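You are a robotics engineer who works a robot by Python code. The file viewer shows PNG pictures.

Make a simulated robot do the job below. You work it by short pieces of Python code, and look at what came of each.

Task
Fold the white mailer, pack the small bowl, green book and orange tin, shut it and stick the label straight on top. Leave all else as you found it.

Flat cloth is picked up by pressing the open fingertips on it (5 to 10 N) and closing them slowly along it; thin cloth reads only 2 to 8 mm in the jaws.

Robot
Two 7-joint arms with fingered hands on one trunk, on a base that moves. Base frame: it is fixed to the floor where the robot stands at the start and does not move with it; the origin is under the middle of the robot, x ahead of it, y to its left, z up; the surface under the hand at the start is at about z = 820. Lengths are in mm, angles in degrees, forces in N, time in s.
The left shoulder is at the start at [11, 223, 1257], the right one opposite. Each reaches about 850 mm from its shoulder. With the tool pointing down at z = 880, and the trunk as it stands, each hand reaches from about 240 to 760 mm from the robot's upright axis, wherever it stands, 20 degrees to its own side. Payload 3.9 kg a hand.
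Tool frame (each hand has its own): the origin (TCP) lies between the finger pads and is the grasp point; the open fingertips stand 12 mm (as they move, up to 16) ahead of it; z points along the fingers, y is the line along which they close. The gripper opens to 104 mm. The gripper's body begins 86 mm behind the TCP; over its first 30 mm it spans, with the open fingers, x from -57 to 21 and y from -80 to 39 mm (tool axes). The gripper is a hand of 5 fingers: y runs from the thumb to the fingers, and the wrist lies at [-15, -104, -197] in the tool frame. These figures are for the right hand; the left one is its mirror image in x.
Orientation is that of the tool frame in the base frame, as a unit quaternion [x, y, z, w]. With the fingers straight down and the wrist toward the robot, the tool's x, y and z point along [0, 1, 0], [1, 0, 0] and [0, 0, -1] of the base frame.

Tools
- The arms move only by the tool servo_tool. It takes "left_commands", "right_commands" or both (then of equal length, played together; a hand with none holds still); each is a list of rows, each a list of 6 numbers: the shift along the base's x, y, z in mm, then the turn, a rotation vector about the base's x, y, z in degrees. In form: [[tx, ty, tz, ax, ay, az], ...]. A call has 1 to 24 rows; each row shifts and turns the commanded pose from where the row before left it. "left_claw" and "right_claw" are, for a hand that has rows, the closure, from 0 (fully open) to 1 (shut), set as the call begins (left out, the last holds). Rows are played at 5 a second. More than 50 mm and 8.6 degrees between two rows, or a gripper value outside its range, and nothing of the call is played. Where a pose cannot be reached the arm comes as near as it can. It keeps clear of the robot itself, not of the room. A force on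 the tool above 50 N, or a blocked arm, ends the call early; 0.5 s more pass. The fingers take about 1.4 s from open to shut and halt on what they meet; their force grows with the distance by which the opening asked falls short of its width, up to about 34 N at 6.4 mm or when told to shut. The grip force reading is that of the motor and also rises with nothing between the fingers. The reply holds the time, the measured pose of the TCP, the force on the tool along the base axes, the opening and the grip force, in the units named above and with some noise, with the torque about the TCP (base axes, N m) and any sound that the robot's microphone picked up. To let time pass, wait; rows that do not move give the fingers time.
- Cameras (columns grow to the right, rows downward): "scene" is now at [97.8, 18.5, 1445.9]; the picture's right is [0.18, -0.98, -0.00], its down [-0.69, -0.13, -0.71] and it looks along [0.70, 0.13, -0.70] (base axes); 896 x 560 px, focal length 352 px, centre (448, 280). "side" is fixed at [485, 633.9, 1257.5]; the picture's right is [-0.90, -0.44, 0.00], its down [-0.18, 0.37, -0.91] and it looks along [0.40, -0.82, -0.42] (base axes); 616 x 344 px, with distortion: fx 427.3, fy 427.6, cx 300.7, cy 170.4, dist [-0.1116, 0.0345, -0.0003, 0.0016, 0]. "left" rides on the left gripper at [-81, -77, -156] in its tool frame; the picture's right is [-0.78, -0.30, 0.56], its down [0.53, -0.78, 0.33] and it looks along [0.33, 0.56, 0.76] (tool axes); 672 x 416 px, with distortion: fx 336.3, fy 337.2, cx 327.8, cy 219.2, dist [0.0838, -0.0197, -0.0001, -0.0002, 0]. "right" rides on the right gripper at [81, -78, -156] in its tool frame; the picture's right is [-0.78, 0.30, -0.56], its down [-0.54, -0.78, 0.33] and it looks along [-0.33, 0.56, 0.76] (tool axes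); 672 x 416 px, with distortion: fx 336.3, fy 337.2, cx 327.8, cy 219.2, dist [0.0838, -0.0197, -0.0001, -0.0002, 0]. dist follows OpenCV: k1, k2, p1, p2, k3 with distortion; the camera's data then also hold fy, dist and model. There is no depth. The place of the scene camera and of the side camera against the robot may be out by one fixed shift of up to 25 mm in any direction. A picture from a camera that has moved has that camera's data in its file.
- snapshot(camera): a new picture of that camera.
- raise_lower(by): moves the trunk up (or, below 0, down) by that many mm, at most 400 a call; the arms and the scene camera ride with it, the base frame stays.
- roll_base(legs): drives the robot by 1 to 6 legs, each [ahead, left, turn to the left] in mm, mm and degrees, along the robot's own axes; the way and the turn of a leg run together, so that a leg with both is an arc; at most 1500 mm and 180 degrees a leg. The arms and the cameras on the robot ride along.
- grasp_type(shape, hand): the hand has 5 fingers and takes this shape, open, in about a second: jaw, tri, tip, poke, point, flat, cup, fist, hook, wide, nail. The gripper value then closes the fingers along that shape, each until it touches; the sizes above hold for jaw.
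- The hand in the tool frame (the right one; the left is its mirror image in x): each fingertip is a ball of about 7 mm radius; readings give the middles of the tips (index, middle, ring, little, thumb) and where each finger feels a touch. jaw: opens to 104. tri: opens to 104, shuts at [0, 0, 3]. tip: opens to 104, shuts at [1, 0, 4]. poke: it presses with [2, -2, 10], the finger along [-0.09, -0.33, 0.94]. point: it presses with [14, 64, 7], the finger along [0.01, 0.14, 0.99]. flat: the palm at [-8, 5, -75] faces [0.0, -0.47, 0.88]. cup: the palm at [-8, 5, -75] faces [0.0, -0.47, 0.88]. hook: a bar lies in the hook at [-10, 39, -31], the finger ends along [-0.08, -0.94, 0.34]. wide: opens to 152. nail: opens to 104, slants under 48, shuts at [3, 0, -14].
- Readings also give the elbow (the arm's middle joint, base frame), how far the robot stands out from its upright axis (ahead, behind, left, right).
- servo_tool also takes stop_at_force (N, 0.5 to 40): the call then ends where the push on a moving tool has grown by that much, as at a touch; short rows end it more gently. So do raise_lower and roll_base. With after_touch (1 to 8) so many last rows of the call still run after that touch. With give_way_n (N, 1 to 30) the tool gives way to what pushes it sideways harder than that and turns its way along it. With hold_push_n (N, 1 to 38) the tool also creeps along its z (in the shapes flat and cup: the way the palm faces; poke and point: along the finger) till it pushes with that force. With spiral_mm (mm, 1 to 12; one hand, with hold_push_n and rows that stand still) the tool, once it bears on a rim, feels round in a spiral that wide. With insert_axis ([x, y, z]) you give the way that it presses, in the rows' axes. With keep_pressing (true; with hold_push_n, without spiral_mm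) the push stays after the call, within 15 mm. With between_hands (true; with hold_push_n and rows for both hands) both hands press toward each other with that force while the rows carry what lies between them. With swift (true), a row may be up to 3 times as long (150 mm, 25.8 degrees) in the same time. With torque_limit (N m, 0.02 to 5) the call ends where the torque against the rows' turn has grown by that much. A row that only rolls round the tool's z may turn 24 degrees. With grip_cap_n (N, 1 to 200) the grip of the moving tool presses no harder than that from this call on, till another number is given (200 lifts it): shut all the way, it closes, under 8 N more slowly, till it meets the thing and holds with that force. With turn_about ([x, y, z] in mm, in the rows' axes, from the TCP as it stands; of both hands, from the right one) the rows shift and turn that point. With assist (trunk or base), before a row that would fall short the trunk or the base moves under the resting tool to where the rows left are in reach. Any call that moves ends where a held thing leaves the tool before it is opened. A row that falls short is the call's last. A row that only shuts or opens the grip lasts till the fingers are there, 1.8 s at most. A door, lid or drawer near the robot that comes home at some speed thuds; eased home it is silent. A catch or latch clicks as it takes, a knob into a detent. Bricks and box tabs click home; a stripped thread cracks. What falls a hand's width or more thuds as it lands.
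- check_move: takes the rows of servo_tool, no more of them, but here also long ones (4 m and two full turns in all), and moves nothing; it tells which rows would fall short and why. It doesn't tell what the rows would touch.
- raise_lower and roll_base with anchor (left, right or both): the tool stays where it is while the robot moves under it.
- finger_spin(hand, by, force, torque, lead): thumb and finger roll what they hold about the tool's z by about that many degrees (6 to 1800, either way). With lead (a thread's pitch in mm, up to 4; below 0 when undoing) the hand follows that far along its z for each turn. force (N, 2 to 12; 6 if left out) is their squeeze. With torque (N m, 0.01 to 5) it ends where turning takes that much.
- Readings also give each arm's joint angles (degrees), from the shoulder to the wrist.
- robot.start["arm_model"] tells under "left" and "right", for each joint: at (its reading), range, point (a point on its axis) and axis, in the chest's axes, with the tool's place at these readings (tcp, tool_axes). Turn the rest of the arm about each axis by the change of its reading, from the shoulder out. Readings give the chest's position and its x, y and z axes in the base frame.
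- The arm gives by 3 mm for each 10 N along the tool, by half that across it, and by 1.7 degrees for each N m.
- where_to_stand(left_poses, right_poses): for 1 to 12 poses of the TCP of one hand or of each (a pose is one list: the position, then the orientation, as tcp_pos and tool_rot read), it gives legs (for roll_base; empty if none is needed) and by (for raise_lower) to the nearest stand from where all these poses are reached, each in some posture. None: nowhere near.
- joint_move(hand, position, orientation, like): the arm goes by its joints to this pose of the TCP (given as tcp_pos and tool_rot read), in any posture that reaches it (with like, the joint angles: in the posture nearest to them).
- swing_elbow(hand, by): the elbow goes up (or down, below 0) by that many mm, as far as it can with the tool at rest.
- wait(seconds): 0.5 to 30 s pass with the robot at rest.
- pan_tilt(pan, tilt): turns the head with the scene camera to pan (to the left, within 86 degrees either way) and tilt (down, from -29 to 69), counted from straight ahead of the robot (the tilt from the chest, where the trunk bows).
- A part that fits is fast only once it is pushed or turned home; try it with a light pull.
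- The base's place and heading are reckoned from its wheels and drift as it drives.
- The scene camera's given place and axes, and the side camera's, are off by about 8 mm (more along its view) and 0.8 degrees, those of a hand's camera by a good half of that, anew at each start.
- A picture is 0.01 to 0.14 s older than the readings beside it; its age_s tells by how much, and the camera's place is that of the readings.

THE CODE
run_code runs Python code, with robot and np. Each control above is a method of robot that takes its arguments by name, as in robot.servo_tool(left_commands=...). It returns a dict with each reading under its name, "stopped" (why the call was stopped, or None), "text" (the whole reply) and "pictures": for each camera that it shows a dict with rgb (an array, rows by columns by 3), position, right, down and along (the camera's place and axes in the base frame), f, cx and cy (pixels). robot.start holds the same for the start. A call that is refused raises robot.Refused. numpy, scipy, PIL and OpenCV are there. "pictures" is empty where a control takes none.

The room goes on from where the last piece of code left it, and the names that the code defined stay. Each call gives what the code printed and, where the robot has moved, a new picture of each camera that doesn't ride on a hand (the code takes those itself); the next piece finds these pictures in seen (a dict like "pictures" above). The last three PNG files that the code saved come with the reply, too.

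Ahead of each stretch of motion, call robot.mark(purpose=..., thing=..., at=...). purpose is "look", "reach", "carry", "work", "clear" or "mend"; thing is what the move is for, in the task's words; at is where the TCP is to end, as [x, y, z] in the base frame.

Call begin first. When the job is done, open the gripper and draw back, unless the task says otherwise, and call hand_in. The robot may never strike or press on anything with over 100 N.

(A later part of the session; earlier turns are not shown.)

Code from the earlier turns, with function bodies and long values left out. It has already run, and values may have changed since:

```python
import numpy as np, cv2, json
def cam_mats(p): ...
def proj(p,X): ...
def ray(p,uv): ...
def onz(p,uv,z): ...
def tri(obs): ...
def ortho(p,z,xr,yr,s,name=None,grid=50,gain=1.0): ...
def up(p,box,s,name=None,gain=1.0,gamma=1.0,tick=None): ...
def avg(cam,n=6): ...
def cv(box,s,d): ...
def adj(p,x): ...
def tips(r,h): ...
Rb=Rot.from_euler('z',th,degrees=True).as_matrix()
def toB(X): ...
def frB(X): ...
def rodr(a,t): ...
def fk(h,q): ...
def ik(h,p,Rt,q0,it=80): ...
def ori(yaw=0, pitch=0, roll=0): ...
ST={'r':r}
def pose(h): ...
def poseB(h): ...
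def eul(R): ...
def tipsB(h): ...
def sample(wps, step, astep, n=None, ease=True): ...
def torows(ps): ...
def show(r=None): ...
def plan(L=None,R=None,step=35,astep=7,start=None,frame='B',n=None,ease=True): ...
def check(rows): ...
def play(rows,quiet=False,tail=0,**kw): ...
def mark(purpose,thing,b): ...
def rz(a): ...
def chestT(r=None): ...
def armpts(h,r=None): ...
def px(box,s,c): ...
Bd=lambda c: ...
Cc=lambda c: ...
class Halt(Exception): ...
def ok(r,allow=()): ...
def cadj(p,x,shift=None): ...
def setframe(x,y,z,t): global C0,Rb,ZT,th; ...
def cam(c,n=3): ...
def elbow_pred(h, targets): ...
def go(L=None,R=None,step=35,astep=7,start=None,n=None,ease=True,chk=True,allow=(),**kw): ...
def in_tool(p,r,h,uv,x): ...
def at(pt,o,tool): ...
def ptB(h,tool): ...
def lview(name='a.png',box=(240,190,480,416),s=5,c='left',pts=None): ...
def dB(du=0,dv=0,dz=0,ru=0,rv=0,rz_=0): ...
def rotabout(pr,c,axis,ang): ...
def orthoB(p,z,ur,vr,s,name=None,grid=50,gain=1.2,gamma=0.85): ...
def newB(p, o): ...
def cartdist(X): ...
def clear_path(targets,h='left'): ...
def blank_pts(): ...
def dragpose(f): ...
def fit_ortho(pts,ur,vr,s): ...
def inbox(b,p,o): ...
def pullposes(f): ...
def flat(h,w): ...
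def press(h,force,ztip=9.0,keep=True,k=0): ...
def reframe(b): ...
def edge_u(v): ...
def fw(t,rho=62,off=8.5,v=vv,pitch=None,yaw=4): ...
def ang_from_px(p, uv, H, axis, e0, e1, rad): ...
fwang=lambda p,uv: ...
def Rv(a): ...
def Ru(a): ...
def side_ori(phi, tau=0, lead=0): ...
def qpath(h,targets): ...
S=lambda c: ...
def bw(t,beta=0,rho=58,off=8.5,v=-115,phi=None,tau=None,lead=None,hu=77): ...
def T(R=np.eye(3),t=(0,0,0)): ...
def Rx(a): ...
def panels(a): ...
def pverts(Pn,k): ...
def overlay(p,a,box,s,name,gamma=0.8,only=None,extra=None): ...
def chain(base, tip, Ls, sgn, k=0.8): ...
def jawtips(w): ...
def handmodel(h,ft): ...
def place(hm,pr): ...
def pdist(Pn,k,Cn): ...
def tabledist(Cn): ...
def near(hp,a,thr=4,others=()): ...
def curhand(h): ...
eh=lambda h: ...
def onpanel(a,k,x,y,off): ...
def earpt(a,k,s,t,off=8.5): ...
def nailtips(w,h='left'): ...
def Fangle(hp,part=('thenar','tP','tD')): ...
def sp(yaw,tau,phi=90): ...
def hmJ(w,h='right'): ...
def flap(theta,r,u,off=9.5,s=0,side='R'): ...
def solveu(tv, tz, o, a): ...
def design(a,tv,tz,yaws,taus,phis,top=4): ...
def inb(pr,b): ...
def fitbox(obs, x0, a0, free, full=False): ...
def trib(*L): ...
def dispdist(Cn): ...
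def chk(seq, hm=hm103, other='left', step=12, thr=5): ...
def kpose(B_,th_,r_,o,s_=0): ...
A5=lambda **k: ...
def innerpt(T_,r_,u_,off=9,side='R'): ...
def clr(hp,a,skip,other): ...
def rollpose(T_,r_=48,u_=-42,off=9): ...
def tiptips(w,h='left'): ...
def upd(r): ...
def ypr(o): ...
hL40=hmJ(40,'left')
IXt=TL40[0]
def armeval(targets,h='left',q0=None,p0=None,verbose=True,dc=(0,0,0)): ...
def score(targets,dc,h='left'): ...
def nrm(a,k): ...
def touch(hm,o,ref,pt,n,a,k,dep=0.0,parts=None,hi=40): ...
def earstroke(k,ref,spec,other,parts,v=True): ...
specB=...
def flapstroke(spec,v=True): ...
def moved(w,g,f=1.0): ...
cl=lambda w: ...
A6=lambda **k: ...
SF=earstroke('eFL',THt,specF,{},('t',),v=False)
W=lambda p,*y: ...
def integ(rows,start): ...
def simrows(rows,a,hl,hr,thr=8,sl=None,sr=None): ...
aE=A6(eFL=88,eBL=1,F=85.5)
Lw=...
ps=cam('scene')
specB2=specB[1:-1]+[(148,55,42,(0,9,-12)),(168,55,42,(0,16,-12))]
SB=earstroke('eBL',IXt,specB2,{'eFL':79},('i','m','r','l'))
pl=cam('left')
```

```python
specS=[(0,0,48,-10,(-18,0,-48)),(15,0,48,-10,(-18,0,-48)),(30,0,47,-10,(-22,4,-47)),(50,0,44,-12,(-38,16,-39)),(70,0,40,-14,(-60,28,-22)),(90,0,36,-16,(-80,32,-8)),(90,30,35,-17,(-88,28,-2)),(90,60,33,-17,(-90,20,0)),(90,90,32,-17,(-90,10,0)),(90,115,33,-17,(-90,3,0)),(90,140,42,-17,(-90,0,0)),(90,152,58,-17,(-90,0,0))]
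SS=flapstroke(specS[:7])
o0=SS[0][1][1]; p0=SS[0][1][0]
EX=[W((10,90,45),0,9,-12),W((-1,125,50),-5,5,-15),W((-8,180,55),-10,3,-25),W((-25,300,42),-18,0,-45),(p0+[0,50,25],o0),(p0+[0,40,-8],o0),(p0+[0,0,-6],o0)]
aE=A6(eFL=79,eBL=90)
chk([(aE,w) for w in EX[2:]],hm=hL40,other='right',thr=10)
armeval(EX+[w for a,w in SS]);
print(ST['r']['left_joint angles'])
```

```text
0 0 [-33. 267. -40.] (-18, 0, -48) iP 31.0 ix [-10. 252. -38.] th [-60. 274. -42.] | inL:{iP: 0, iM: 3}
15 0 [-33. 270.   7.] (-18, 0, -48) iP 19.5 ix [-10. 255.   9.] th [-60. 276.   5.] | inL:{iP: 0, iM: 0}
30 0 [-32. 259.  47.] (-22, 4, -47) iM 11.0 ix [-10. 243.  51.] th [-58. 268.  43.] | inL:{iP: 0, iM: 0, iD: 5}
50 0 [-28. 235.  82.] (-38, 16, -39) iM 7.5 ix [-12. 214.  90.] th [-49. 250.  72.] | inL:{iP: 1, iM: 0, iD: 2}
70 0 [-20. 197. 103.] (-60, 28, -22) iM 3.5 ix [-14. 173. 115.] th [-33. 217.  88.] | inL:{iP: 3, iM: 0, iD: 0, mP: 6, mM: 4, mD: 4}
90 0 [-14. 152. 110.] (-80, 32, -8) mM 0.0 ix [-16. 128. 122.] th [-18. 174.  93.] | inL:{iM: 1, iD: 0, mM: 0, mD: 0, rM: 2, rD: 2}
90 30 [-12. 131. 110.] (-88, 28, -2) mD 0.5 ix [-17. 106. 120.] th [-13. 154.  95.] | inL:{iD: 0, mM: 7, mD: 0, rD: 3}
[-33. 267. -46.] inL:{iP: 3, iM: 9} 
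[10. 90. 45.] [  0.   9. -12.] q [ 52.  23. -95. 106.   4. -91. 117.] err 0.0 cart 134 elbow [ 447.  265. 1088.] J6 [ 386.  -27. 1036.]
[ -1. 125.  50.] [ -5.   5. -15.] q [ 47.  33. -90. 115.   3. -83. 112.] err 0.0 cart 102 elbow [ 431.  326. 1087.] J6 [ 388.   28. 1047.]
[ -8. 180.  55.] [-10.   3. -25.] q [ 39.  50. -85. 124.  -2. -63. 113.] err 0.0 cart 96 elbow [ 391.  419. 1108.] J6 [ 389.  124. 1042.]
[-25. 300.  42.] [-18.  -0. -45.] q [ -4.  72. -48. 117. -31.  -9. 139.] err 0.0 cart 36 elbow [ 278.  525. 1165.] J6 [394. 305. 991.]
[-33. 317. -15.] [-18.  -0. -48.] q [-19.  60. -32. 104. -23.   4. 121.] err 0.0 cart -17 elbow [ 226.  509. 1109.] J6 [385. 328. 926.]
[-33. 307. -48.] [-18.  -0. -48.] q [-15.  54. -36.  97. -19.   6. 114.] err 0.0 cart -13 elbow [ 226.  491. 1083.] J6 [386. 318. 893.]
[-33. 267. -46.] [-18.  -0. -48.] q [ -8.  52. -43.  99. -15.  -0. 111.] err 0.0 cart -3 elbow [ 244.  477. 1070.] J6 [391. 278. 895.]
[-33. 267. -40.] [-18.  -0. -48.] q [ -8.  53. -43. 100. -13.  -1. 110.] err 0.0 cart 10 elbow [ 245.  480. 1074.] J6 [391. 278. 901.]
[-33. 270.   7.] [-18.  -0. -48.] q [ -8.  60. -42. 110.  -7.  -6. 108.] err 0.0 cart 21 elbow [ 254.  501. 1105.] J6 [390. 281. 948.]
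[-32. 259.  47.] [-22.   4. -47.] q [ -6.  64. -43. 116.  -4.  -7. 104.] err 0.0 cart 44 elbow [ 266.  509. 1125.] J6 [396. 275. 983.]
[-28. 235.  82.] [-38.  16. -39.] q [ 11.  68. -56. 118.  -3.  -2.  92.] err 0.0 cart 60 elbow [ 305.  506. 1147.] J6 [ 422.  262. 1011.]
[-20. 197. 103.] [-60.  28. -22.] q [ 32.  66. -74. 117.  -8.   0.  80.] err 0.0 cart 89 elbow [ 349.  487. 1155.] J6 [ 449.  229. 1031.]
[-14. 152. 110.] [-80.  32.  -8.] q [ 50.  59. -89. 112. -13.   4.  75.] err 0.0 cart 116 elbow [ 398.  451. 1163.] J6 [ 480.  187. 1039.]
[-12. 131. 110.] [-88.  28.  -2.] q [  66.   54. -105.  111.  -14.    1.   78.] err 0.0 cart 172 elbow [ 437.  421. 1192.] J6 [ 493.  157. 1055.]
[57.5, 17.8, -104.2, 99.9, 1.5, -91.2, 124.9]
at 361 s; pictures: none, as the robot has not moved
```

```python
specS[0]=(0,0,48,-10,(-24,0,-46)); specS[1]=(15,0,48,-10,(-24,0,-46)); specS[2]=(30,0,47,-10,(-26,4,-45))
SS=flapstroke(specS[:3]); o0=SS[0][1][1]; p0=SS[0][1][0]
EX=[W((10,90,45),0,9,-12),W((-1,125,50),-5,5,-15),W((-8,180,55),-12,3,-25),W((-22,275,45),-22,0,-42),(p0+[0,46,58],o0),(p0+[0,47,36],o0),(p0+[0,3,-5],o0)]
chk([(aE,w) for w in EX[2:]],hm=hL40,other='right',thr=8,step=8)
mark('reach','white mailer: end of the left flap',EX[4][0])
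go(L=EX[:5],step=28,astep=6)
print(ST['r']['left_elbow'],cartdist(np.array(ST['r']['left_elbow']))-88); print(tipsB('left').round(1)); armeval(EX[5:])
ps=cam('scene'); overlay(ps,aE,(380,260,640,430),4.5,'b.png')
pl=cam('left'); overlay(pl,aE,(150,20,670,416),2.3,'a.png',gamma=0.6,only=['front','eFL','eBL','outL','inL','back','base'])
```

```text
0 0 [-32. 270. -46.] (-24, 0, -46) iP 37.5 ix [-10. 252. -44.] th [-58. 279. -48.] | inL:{iP: 0}
15 0 [-32. 273.   4.] (-24, 0, -46) iP 22.5 ix [-10. 256.   6.] th [-58. 282.   2.] | inL:{iP: 0, iM: 0}
30 0 [-31. 263.  44.] (-26, 4, -45) iP 14.5 ix [-10. 245.  48.] th [-56. 273.  40.] | inL:{iP: 0, iM: 0, iD: 8}
[-32. 295. -31.] inL:{iM: 8} 
[-32. 289. -36.] inL:{iP: 7, iM: 7} 
[-32. 284. -41.] inL:{iP: 6, iM: 6} 
[-32. 278. -46.] inL:{iP: 7} 
[-32. 273. -51.] inL:{iP: 6} 
t 365.0 stopped None
l B [-32.6 316.5  13.4] ypr [-24.6   0.3 -46. ] F [-0.5 -0.  -0.7] M [-0.01 -0.03 -0.01] w 40.0 g 0.1 jaw
r B [ -0.6 -45.3  14.2] ypr [44.8  0.1 -0.6] F [ 3.  -0.1 24.5] M [-0.13  0.26 -0.04] w 51.0 g 0.1 jaw
  | right_still pressing with: 24
  | right_touch: [[10.7, 33.9, 11.9], [-6.3, 30.2, 11.4], -, -, [2.7, -37.2, 12.8]]
  | left joints allow a turn about the tool's z of: [360.0, 0.0]
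  | stops so far: 2
[242.2, 520.5, 1131.3] [68.3]
[[-11.5 299.5  15.1]
 [ -6.6 308.7   3. ]
 [  1.1 321.8  -5.9]
 [  9.5 339.   -8.3]
 [-58.8 326.2  11.4]]
[-32. 317. -10.] [-24.  -0. -46.] q [-15.  62. -34. 104. -54.   8. 151.] err 0.0 cart -10 elbow [ 241.  513. 1114.] J6 [404. 330. 936.]
[-32. 273. -51.] [-24.  -0. -46.] q [ -1.  56. -51.  97. -33.   3. 129.] err 0.0 cart -5 elbow [ 270.  482. 1080.] J6 [409. 286. 895.]
at 365 s; pictures: scene, side, b.png, a.png
```

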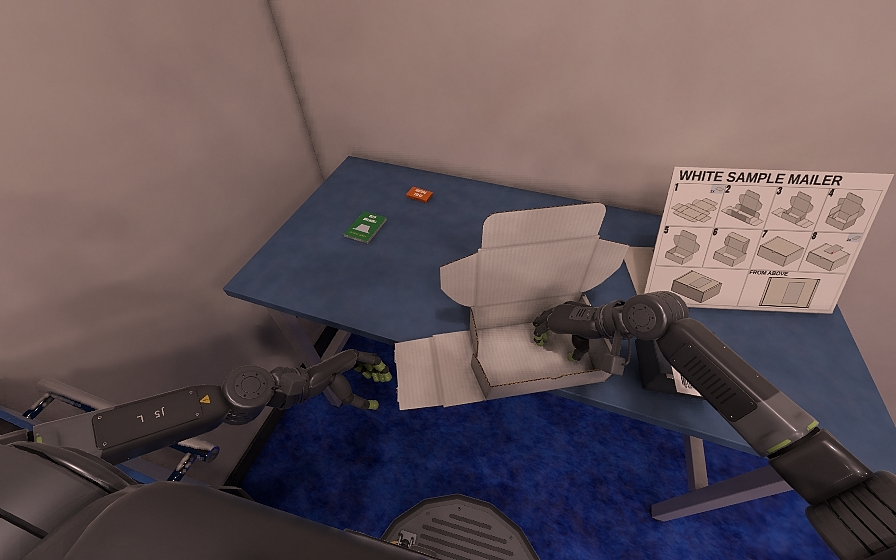

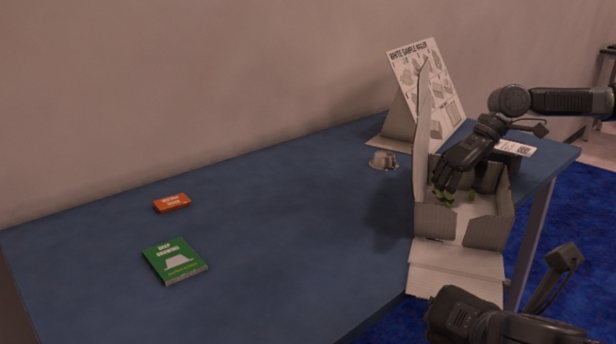

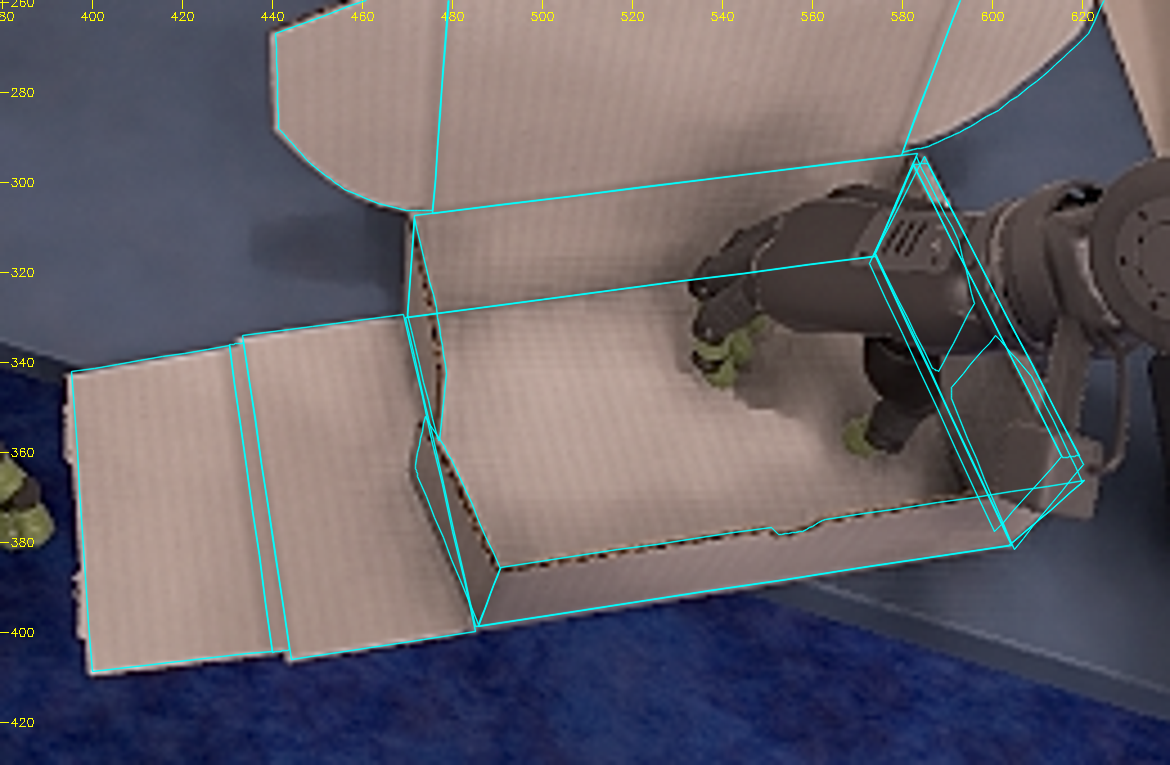

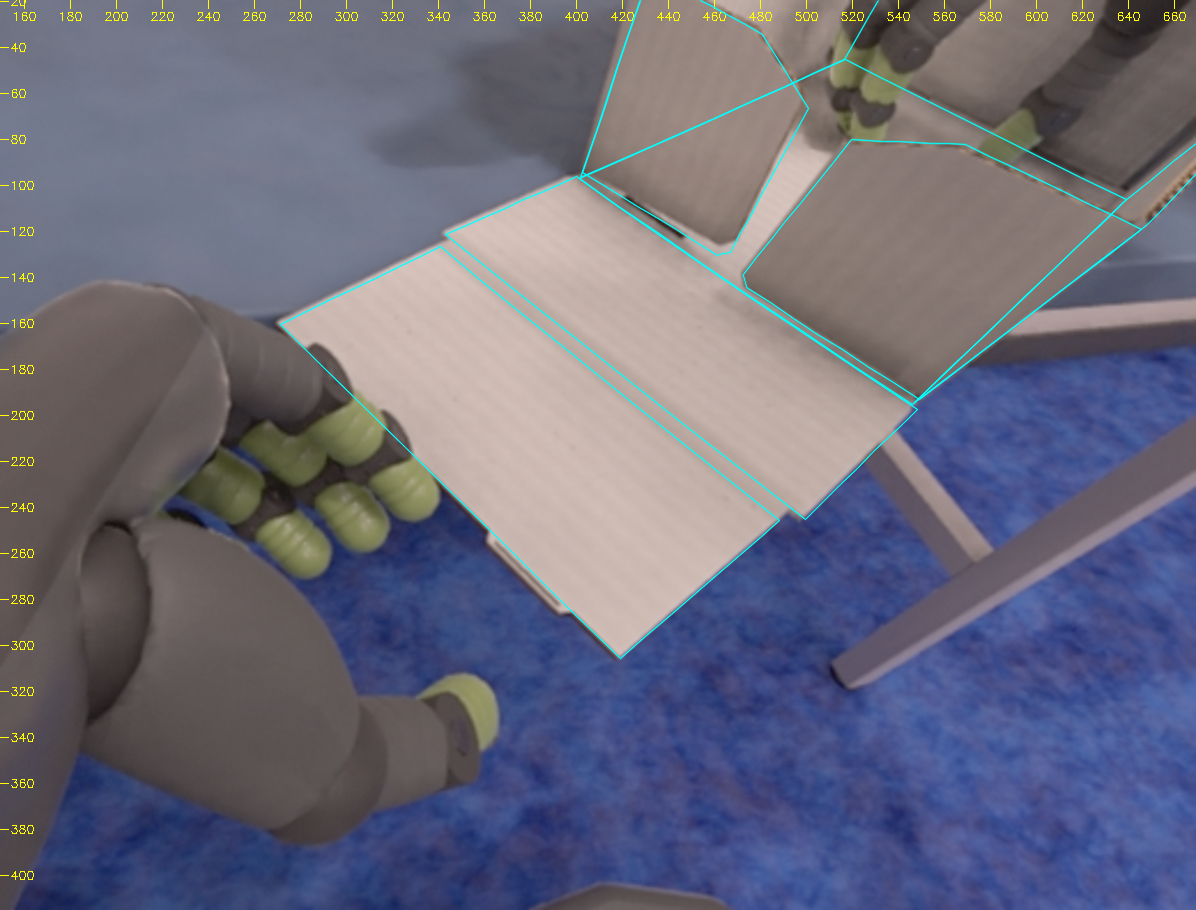

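```python
print(ST['r']['left_joint angles'])
c,A=chestT(); q=np.array(ST['r']['left_joint angles']); x,R,pts,axs=fk('left',q); Wp=pts@A.T+c
toC=lambda X:(np.atleast_2d(X)-np.array([280,345,0]))@rz(-20.6)
print(toC(Wp).round())
for z_ in (880,905,920): print(z_,toC(onz(ps,[(213,453),(130,421),(42,385),(175,478)],z_)).round())
for i in (4,5):
    d=np.dot(Wp[i]-ps['position'],ps['along']); print(proj(ps,Wp[i:i+1]).round(),d.round(),'mm/px',(d/352).round(2))
up(ps,(0,320,420,520),3,'a.png',gamma=0.7,tick=20)
# swivel study for the insertion pose
def swivel(h,target,q0,ang):
    p,R=frB(target[0]),Rb@target[1]; q,e,pts=ik(h,A.T@(p-c),A.T@R,q0,it=12)
    out=[]
    for k in range(ang):
        x,R_,pts,axs=fk(h,q); J=np.vstack([np.cross(axs,x-pts).T/300,axs.T]); n=np.linalg.svd(J)[2][-1]
        if n[0]<0: n=-n
        q,e,pts=ik(h,A.T@(p-c),A.T@R,q+n*12,it=12); Wq=pts@A.T+c
        print(q.round(),'elbow',Wq[3].round(),'fore',(cartdist(np.linspace(Wq[3],Wq[5],12)).min()).round(),'J6',cartdist(Wq[5]).round())
swivel('left',EX[-1],q,6)
```

```text
[-17.9, 64.4, -29.7, 108.8, -63.2, 8.3, 161.7]
[[ -47. -206. 1279.]
 [ -52. -137. 1279.]
 [ -70.  -50. 1238.]
 [-100.  151. 1129.]
 [ -29.  124. 1067.]
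 [ 121.   31.  960.]
 [ 155.    1.  930.]]
880 [[ 43.  64. 880.]
 [ 40. 228. 880.]
 [ 39. 426. 880.]
 [ -2.  93. 880.]]
905 [[ 42.  48. 905.]
 [ 39. 204. 905.]
 [ 38. 394. 905.]
 [ -2.  75. 905.]]
920 [[ 41.  38. 920.]
 [ 38. 190. 920.]
 [ 38. 375. 920.]
 [ -1.  65. 920.]]
[[ 28. 455.]] 370.0 mm/px 1.05
[[242. 392.]] 525.0 mm/px 1.49
[ -4.  54. -46.  97. -61.   5. 156.] elbow [ 258.  479. 1073.] fore 54.0 J6 [104.]
[ -2.  55. -48.  97. -53.   4. 148.] elbow [ 263.  480. 1076.] fore 54.0 J6 [104.]
[ -1.  55. -49.  97. -44.   4. 140.] elbow [ 267.  481. 1078.] fore 54.0 J6 [104.]
[ -1.  56. -51.  97. -35.   3. 132.] elbow [ 269.  481. 1080.] fore 55.0 J6 [104.]
[ -0.  56. -52.  97. -27.   3. 123.] elbow [ 272.  482. 1081.] fore 55.0 J6 [104.]
[  1.  56. -53.  97. -18.   3. 115.] elbow [ 274.  482. 1082.] fore 55.0 J6 [104.]
at 365 s; pictures: a.png
```

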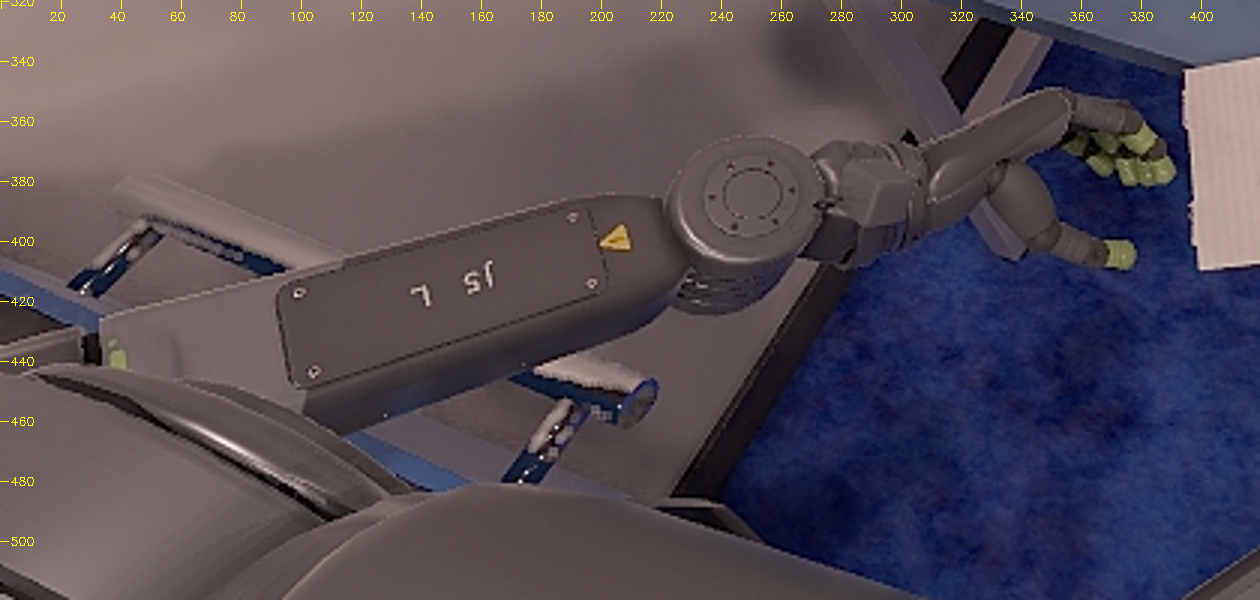

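```python
specS=[(0,0,53,14,(-24,0,-46)),(15,0,52,13,(-24,0,-46)),(30,0,50,11,(-27,4,-45)),(50,0,46,6,(-40,16,-38)),(70,0,41,0,(-60,28,-22)),(88,0,36,-5,(-80,32,-8)),(90,30,35,-7,(-88,28,-2)),(90,60,33,-7,(-90,20,0)),(90,90,32,-7,(-90,10,0)),(90,115,33,-7,(-90,3,0)),(90,140,42,-7,(-90,0,0)),(90,152,58,-7,(-90,0,0))]
SS=flapstroke(specS); o0=SS[0][1][1]; p0=SS[0][1][0]
EX=[(p0+[-4,41,30],o0),(p0+[0,3,-5],o0)]
chk([(aE,poseB('left'))]+[(aE,w) for w in EX],hm=hL40,other='right',thr=7,step=8)
armeval(EX+[w for a,w in SS[:6]])
check(plan(L=EX+[w for a,w in SS[:6]],step=20,astep=6))
```

```text
0 0 [ -8. 275. -38.] (-24, 0, -46) iP 29.0 ix [ 14. 258. -36.] th [-34. 284. -40.] | inL:{iP: 0, iM: 0}
15 0 [ -9. 276.   7.] (-24, 0, -46) iP 21.0 ix [ 13. 259.   8.] th [-35. 286.   5.] | inL:{iP: 0, iM: 0}
30 0 [-10. 265.  47.] (-27, 4, -45) iM 13.0 ix [ 11. 247.  50.] th [-35. 276.  43.] | inL:{iP: 0, iM: 0, iD: 6}
50 0 [ -9. 238.  83.] (-40, 16, -38) iM 8.5 ix [  6. 216.  91.] th [-30. 254.  73.] | inL:{iP: 2, iM: 0, iD: 2}
70 0 [ -6. 198. 104.] (-60, 28, -22) iM 3.5 ix [  0. 173. 115.] th [-19. 217.  89.] | inL:{iP: 3, iM: 0, iD: 0, mP: 6, mM: 4, mD: 4}
88 0 [ -3. 157. 110.] (-80, 32, -8) mM 0.5 ix [ -5. 132. 122.] th [ -7. 179.  93.] | inL:{iM: 1, iD: 1, mM: 0, mD: 0, rM: 2, rD: 2}
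90 30 [ -2. 131. 110.] (-88, 28, -2) mD 0.5 ix [ -7. 106. 120.] th [ -3. 154.  95.] | inL:{iD: 0, mM: 7, mD: 0, rD: 3}
90 60 [ -1. 115. 100.] (-90, 20, 0) mD 0.0 ix [ -7.  89. 106.] th [ -1. 140.  88.] | inL:{iD: 0, mD: 0, rD: 3}
90 90 [ -1. 107.  86.] (-90, 10, 0) mD 0.0 ix [-7. 81. 87.] th [ -1. 134.  79.] | outL:{tD: 6} stripL:{tD: 6} inL:{iD: 0, mD: 0, rD: 4}
90 115 [ -1. 106.  73.] (-90, 3, 0) mD 0.0 ix [-7. 79. 70.] th [ -1. 134.  69.] | outL:{tD: 5} inL:{iD: 0, mD: 0, rD: 4}
90 140 [ -1. 106.  54.] (-90, 0, 0) iD 0.0 ix [-7. 80. 50.] th [ -1. 134.  51.] | outL:{tD: 5} inL:{iD: 0, mD: 0, rD: 3}
90 152 [ -1. 105.  33.] (-90, 0, 0) iD 0.0 ix [-7. 78. 30.] th [ -1. 133.  31.] | eFL:{tD: 7} eBL:{tD: 8} outL:{tD: 4} inL:{iD: 0, mD: 0, rD: 3}
[-10. 299. -23.] inL:{iM: 7, iD: 7} 
[ -9. 294. -28.] inL:{iM: 5} 
[ -9. 288. -33.] inL:{iP: 5, iM: 4} 
[ -8. 283. -38.] inL:{iP: 3, iM: 3} 
[ -8. 278. -43.] inL:{iP: 5, iM: 5} 
[-12. 316.  -8.] [-24.  -0. -46.] q [-10.  62. -36. 102. -54.  10. 153.] err 0.0 cart 1 elbow [ 253.  510. 1113.] J6 [424. 331. 939.]
[ -8. 278. -43.] [-24.  -0. -46.] q [  2.  57. -51.  95. -43.   6. 142.] err 0.0 cart 2 elbow [ 281.  482. 1086.] J6 [432. 293. 904.]
[ -8. 275. -38.] [-24.  -0. -46.] q [  5.  58. -54.  97. -37.   4. 137.] err 0.0 cart 7 elbow [ 288.  484. 1092.] J6 [432. 290. 909.]
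[ -9. 276.   7.] [-24.  -0. -46.] q [ 11.  66. -61. 106. -24.  -1. 131.] err 0.0 cart 23 elbow [ 304.  502. 1131.] J6 [431. 292. 953.]
[-10. 265.  47.] [-27.   4. -45.] q [ 15.  69. -63. 112. -17.  -3. 122.] err 0.0 cart 50 elbow [ 312.  509. 1152.] J6 [432. 284. 988.]
[ -9. 238.  83.] [-40.  16. -38.] q [ 22.  69. -66. 115. -14.  -0. 106.] err 0.0 cart 67 elbow [ 326.  505. 1158.] J6 [ 445.  266. 1015.]
[ -6. 198. 104.] [-60.  28. -22.] q [ 36.  66. -76. 115. -18.   2.  92.] err 0.0 cart 100 elbow [ 357.  486. 1157.] J6 [ 463.  231. 1032.]
[ -3. 157. 110.] [-80.  32.  -8.] q [ 50.  59. -87. 111. -23.   6.  86.] err 0.0 cart 120 elbow [ 397.  454. 1160.] J6 [ 490.  193. 1039.]
CHECK: every row is in reach
left fingertips at the last pose, as now bent (base frame): [[507.0, -28.0, 941.0], [522.0, -24.0, 939.0], [539.0, -19.0, 941.0], [554.0, -10.0, 950.0], [499.0, 19.0, 912.0]]
at 365 s; pictures: scene, side
```

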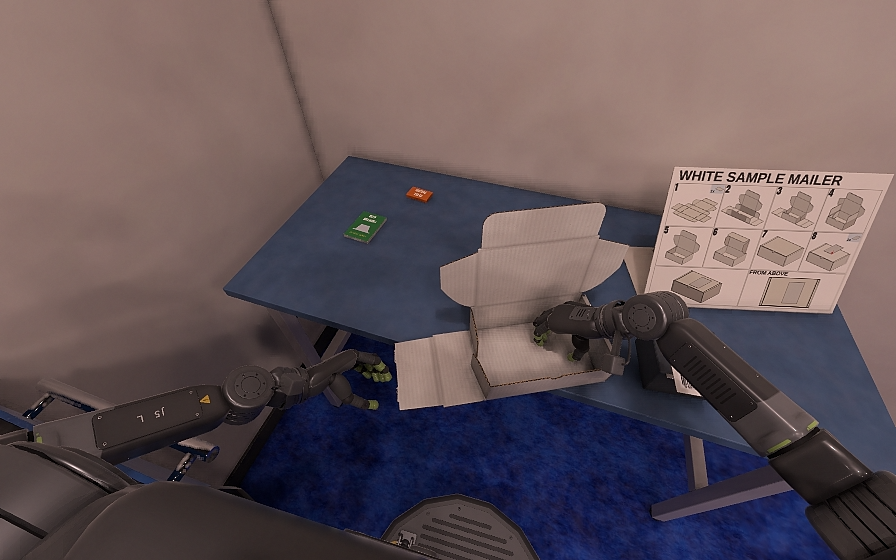

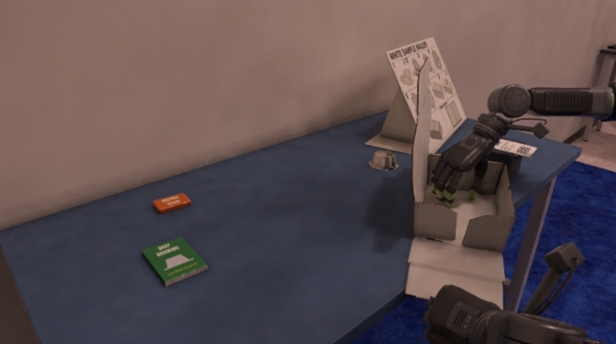

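```python
EX=[(p0+[-4,42,26],o0),(p0+[0,5,-6],o0)]
mark('work','white mailer: lift the left flap',SS[5][1][0])
go(L=EX+[(p0+[0,0,6],o0)]+[w for a,w in SS[1:4]],step=17,astep=5)
print(ST['r']['left_elbow'],ST['r']['left_joint angles']); print(tipsB('left').round(1))
aS=dict(SS[3][0],eFL=85,eBL=92)
ps=cam('scene'); overlay(ps,aS,(380,260,640,430),4.5,'b.png')
pl=cam('left'); overlay(pl,aS,(150,20,670,416),2.3,'a.png',gamma=0.6,only=['front','outL','inL'])
```

```text
t 368.6 stopped None
l B [ -7.6 237.6  82.6] ypr [-39.6  16.1 -38.1] F [ 0.1  0.6 -1.5] M [-0.02  0.    0.01] w 39.8 g 0.0 jaw
r B [ -0.5 -45.8  14.4] ypr [45.1  0.1 -0.3] F [ 3.   0.8 24.8] M [-0.11  0.27  0.09] w 50.8 g 0.0 jaw
  | left_touch: [[-12.9, 46.1, -33.1], -, -, -, -]
  | right_still pressing with: 24
  | right_touch: [[8.3, 33.8, 12.2], [-6.6, 30.7, 11.7], -, -, [3.6, -37.6, 12.8]]
  | left joints allow a turn about the tool's z of: [0.0, 0.0]
  | stops so far: 2
[325.6, 501.9, 1160.1] [21.8, 69.3, -65.6, 114.9, -45.2, -0.2, 137.4]
[[  5.9 215.7  91.2]
 [ 17.7 223.4  80.5]
 [ 30.6 233.7  74.4]
 [ 43.1 248.4  74.9]
 [-28.9 252.9  72.8]]
at 369 s; pictures: scene, side, b.png, a.png
```

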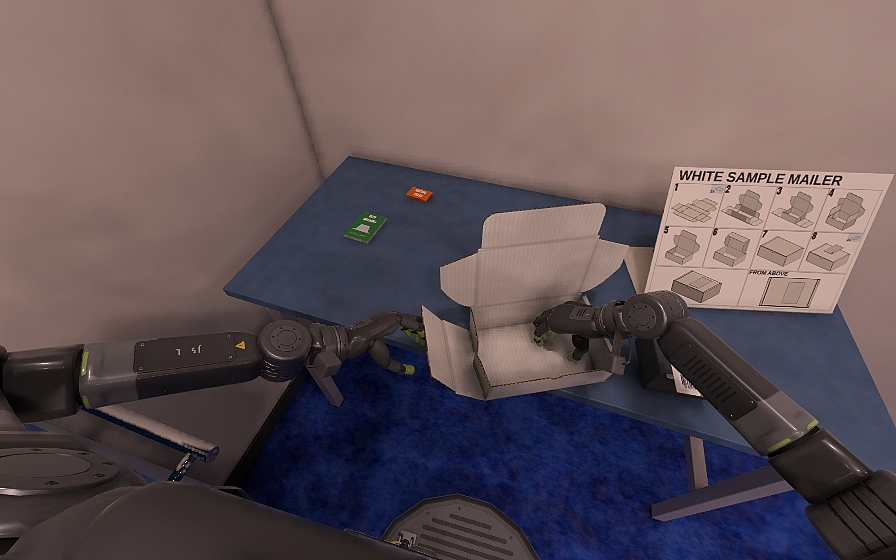

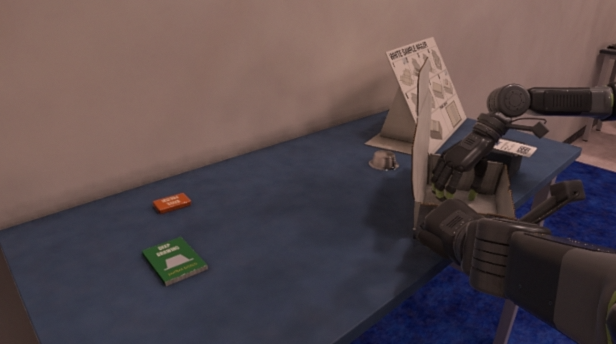

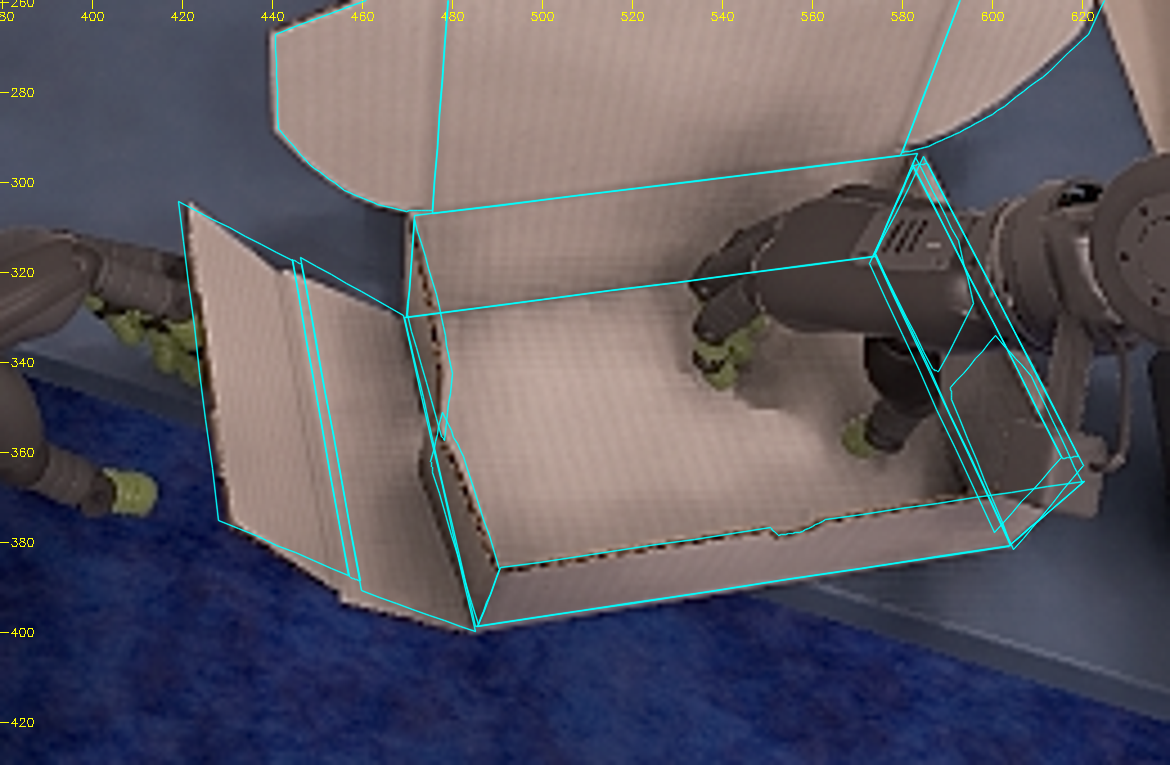

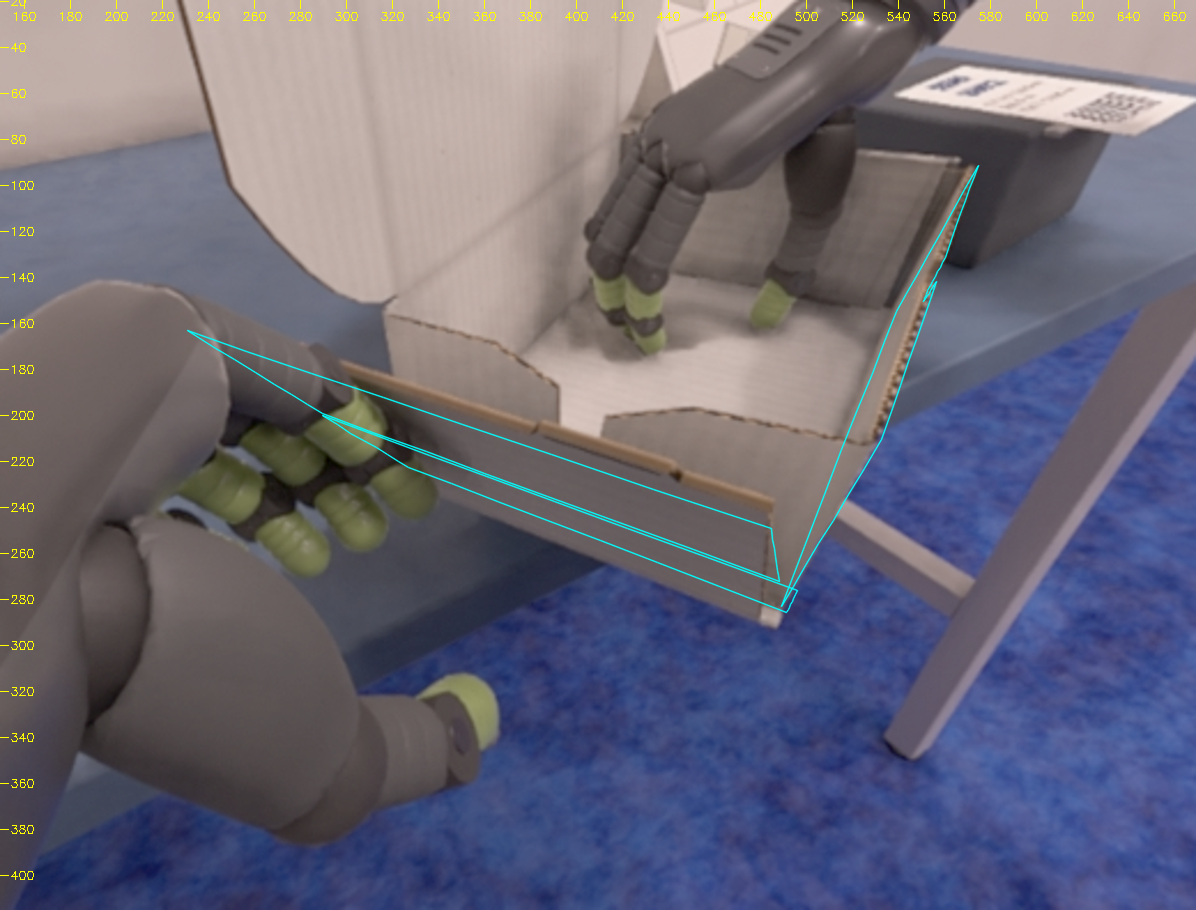

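```python
go(L=[w for a,w in SS[4:6]],step=16,astep=6)
print(ST['r']['left_elbow'],ST['r']['left_joint angles']); print(tipsB('left').round(1))
aS=dict(SS[5][0],eFL=88,eBL=92)
ps=cam('scene'); overlay(ps,aS,(380,260,640,430),4.5,'b.png')
pl=cam('left'); overlay(pl,aS,(150,20,670,416),2.3,'a.png',gamma=0.6,only=['front','outL','inL'])
```

```text
t 370.7 stopped None
l B [ -3.9 156.  110.7] ypr [-80.1  31.6  -7.9] F [-0.1  0.3 -0.1] M [-0.01 -0.02  0.04] w 40.5 g 0.0 jaw
r B [ -0.7 -45.8  14.2] ypr [45.1  0.2 -0.5] F [ 0.5 -0.1 25.2] M [-0.09  0.21  0.14] w 50.9 g 0.1 jaw
  | left_touch: [-, [11.6, 46.4, -1.7], -, -, -]
  | right_still pressing with: 24
  | right_touch: [[9.5, 34.1, 11.8], [-7.4, 30.5, 12.4], -, -, [3.6, -37.2, 10.7]]
  | left joints allow a turn about the tool's z of: [260.0, 0.0]
  | stops so far: 2
[381.3, 453.6, 1139.6] [39.7, 58.8, -74.6, 111.1, -60.8, 9.8, 120.5]
[[ -5.8 130.4 121.6]
 [  9.7 133.5 121. ]
 [ 27.  134.8 122.4]
 [ 42.5 142.5 131.1]
 [ -8.2 177.8  93.8]]
at 371 s; pictures: scene, side, b.png, a.png
```

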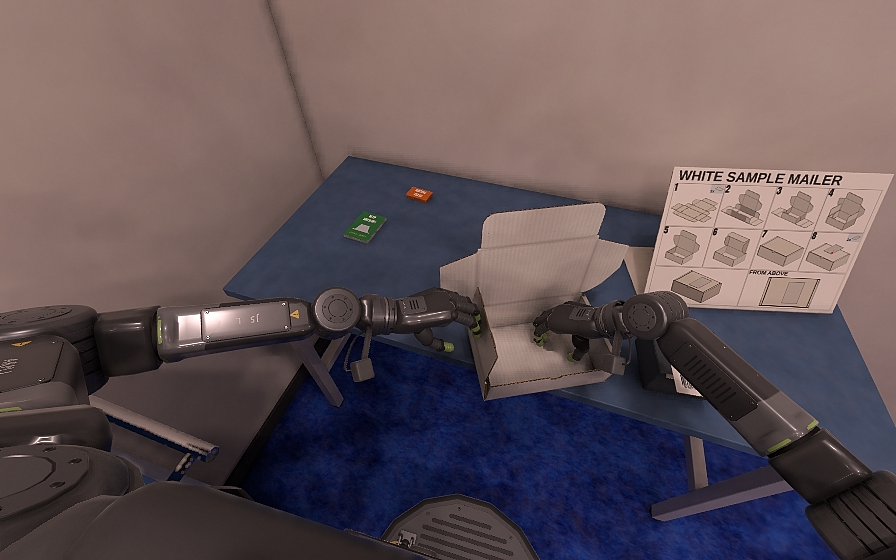

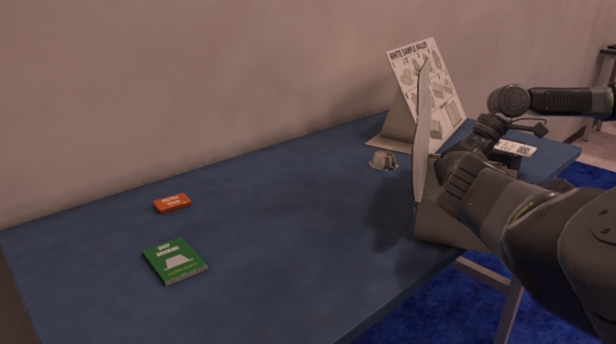

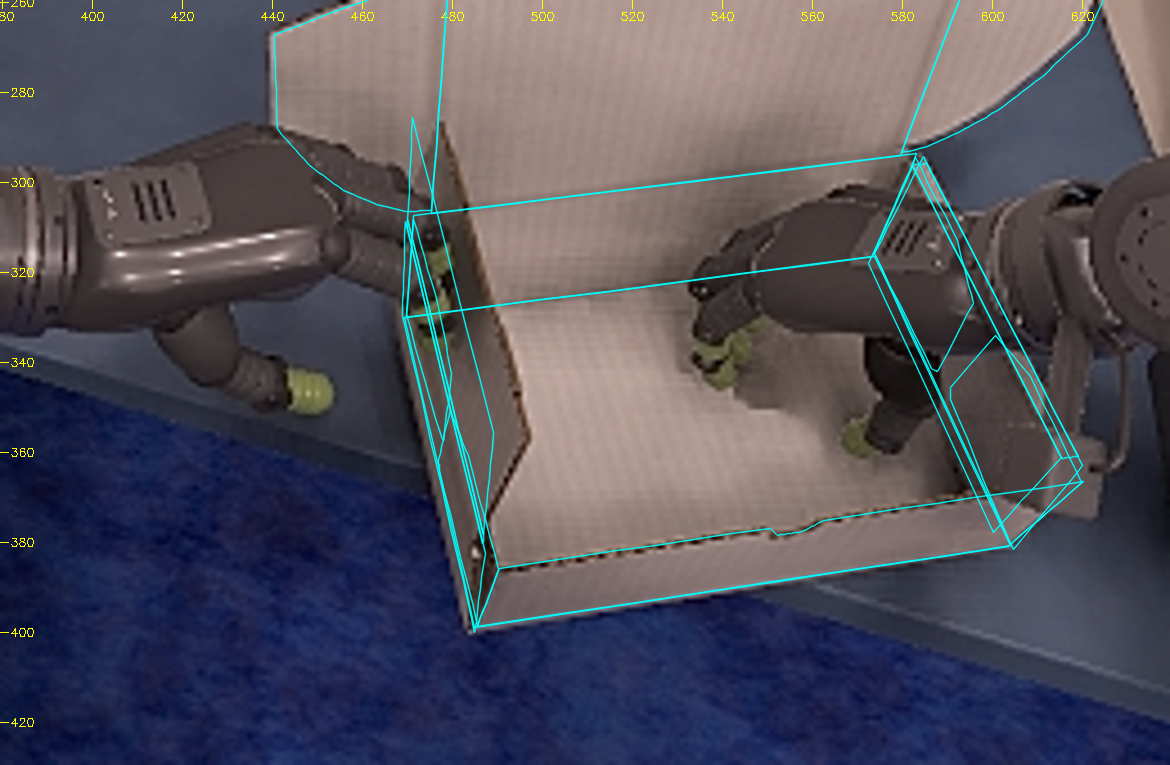

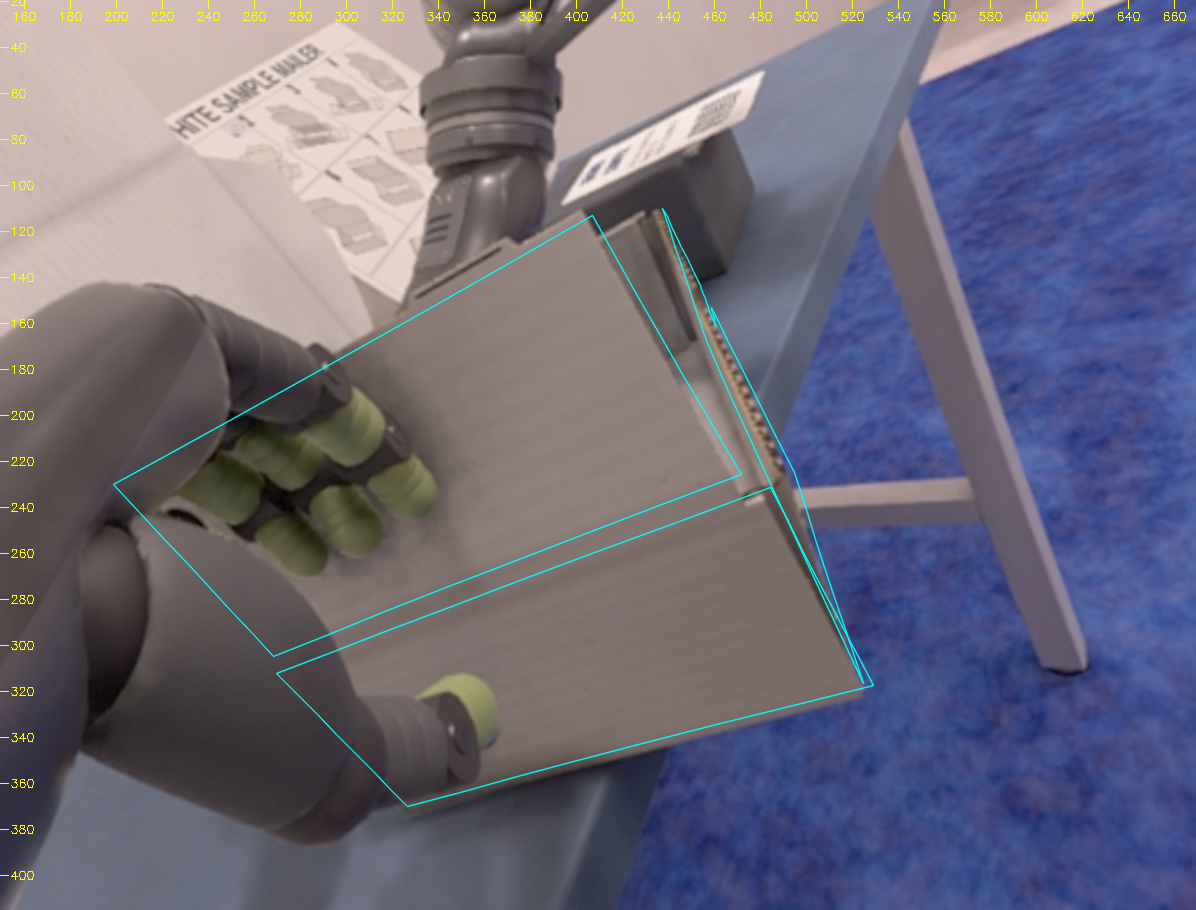

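```python
off=np.array([1,0.5,0])
mark('work','white mailer: roll the left inner wall over',SS[8][1][0])
go(L=[(w[0]+off,w[1]) for a,w in SS[6:9]],step=11,astep=4)
print(ST['r']['left_elbow'],ST['r']['left_joint angles']); print(tipsB('left').round(1))
aS=dict(SS[8][0],eFL=88,eBL=92)
ps=cam('scene'); overlay(ps,aS,(420,260,640,430),5,'b.png',only=['front','outL','inL','stripL','back'])
pl=cam('left'); overlay(pl,aS,(150,20,670,416),2.3,'a.png',gamma=0.6,only=['front','outL','inL'])
```

```text
t 372.9 stopped None
l B [  0.6 108.8  86.3] ypr [-90.   10.2  -0.1] F [-0.5  1.2  1.8] M [-0.08 -0.01  0.02] w 41.9 g 0.0 jaw
r B [  0.5 -44.2  15. ] ypr [45.   0.6 -0.4] F [ 1.1 -1.1 25.9] M [0.06 0.15 0.04] w 49.5 g 0.0 jaw
  | left_touch: [-, [10.0, 26.6, 12.3], -, -, -]
  | right_still pressing with: 24
  | right_touch: [[10.4, 34.6, 10.9], -, -, -, [4.0, -37.3, 12.2]]
  | left joints allow a turn about the tool's z of: [300.0, 0.0]
  | stops so far: 2
[442.4, 377.4, 1132.9] [53.2, 44.1, -79.9, 106.5, -113.5, 35.1, 172.0]
[[ -5.9  80.5  87.2]
 [ 11.2  80.7  87.3]
 [ 27.7  80.8  91.3]
 [ 42.8  82.6 103.3]
 [  0.5 135.6  78.6]]
at 373 s; pictures: scene, side, b.png, a.png
```

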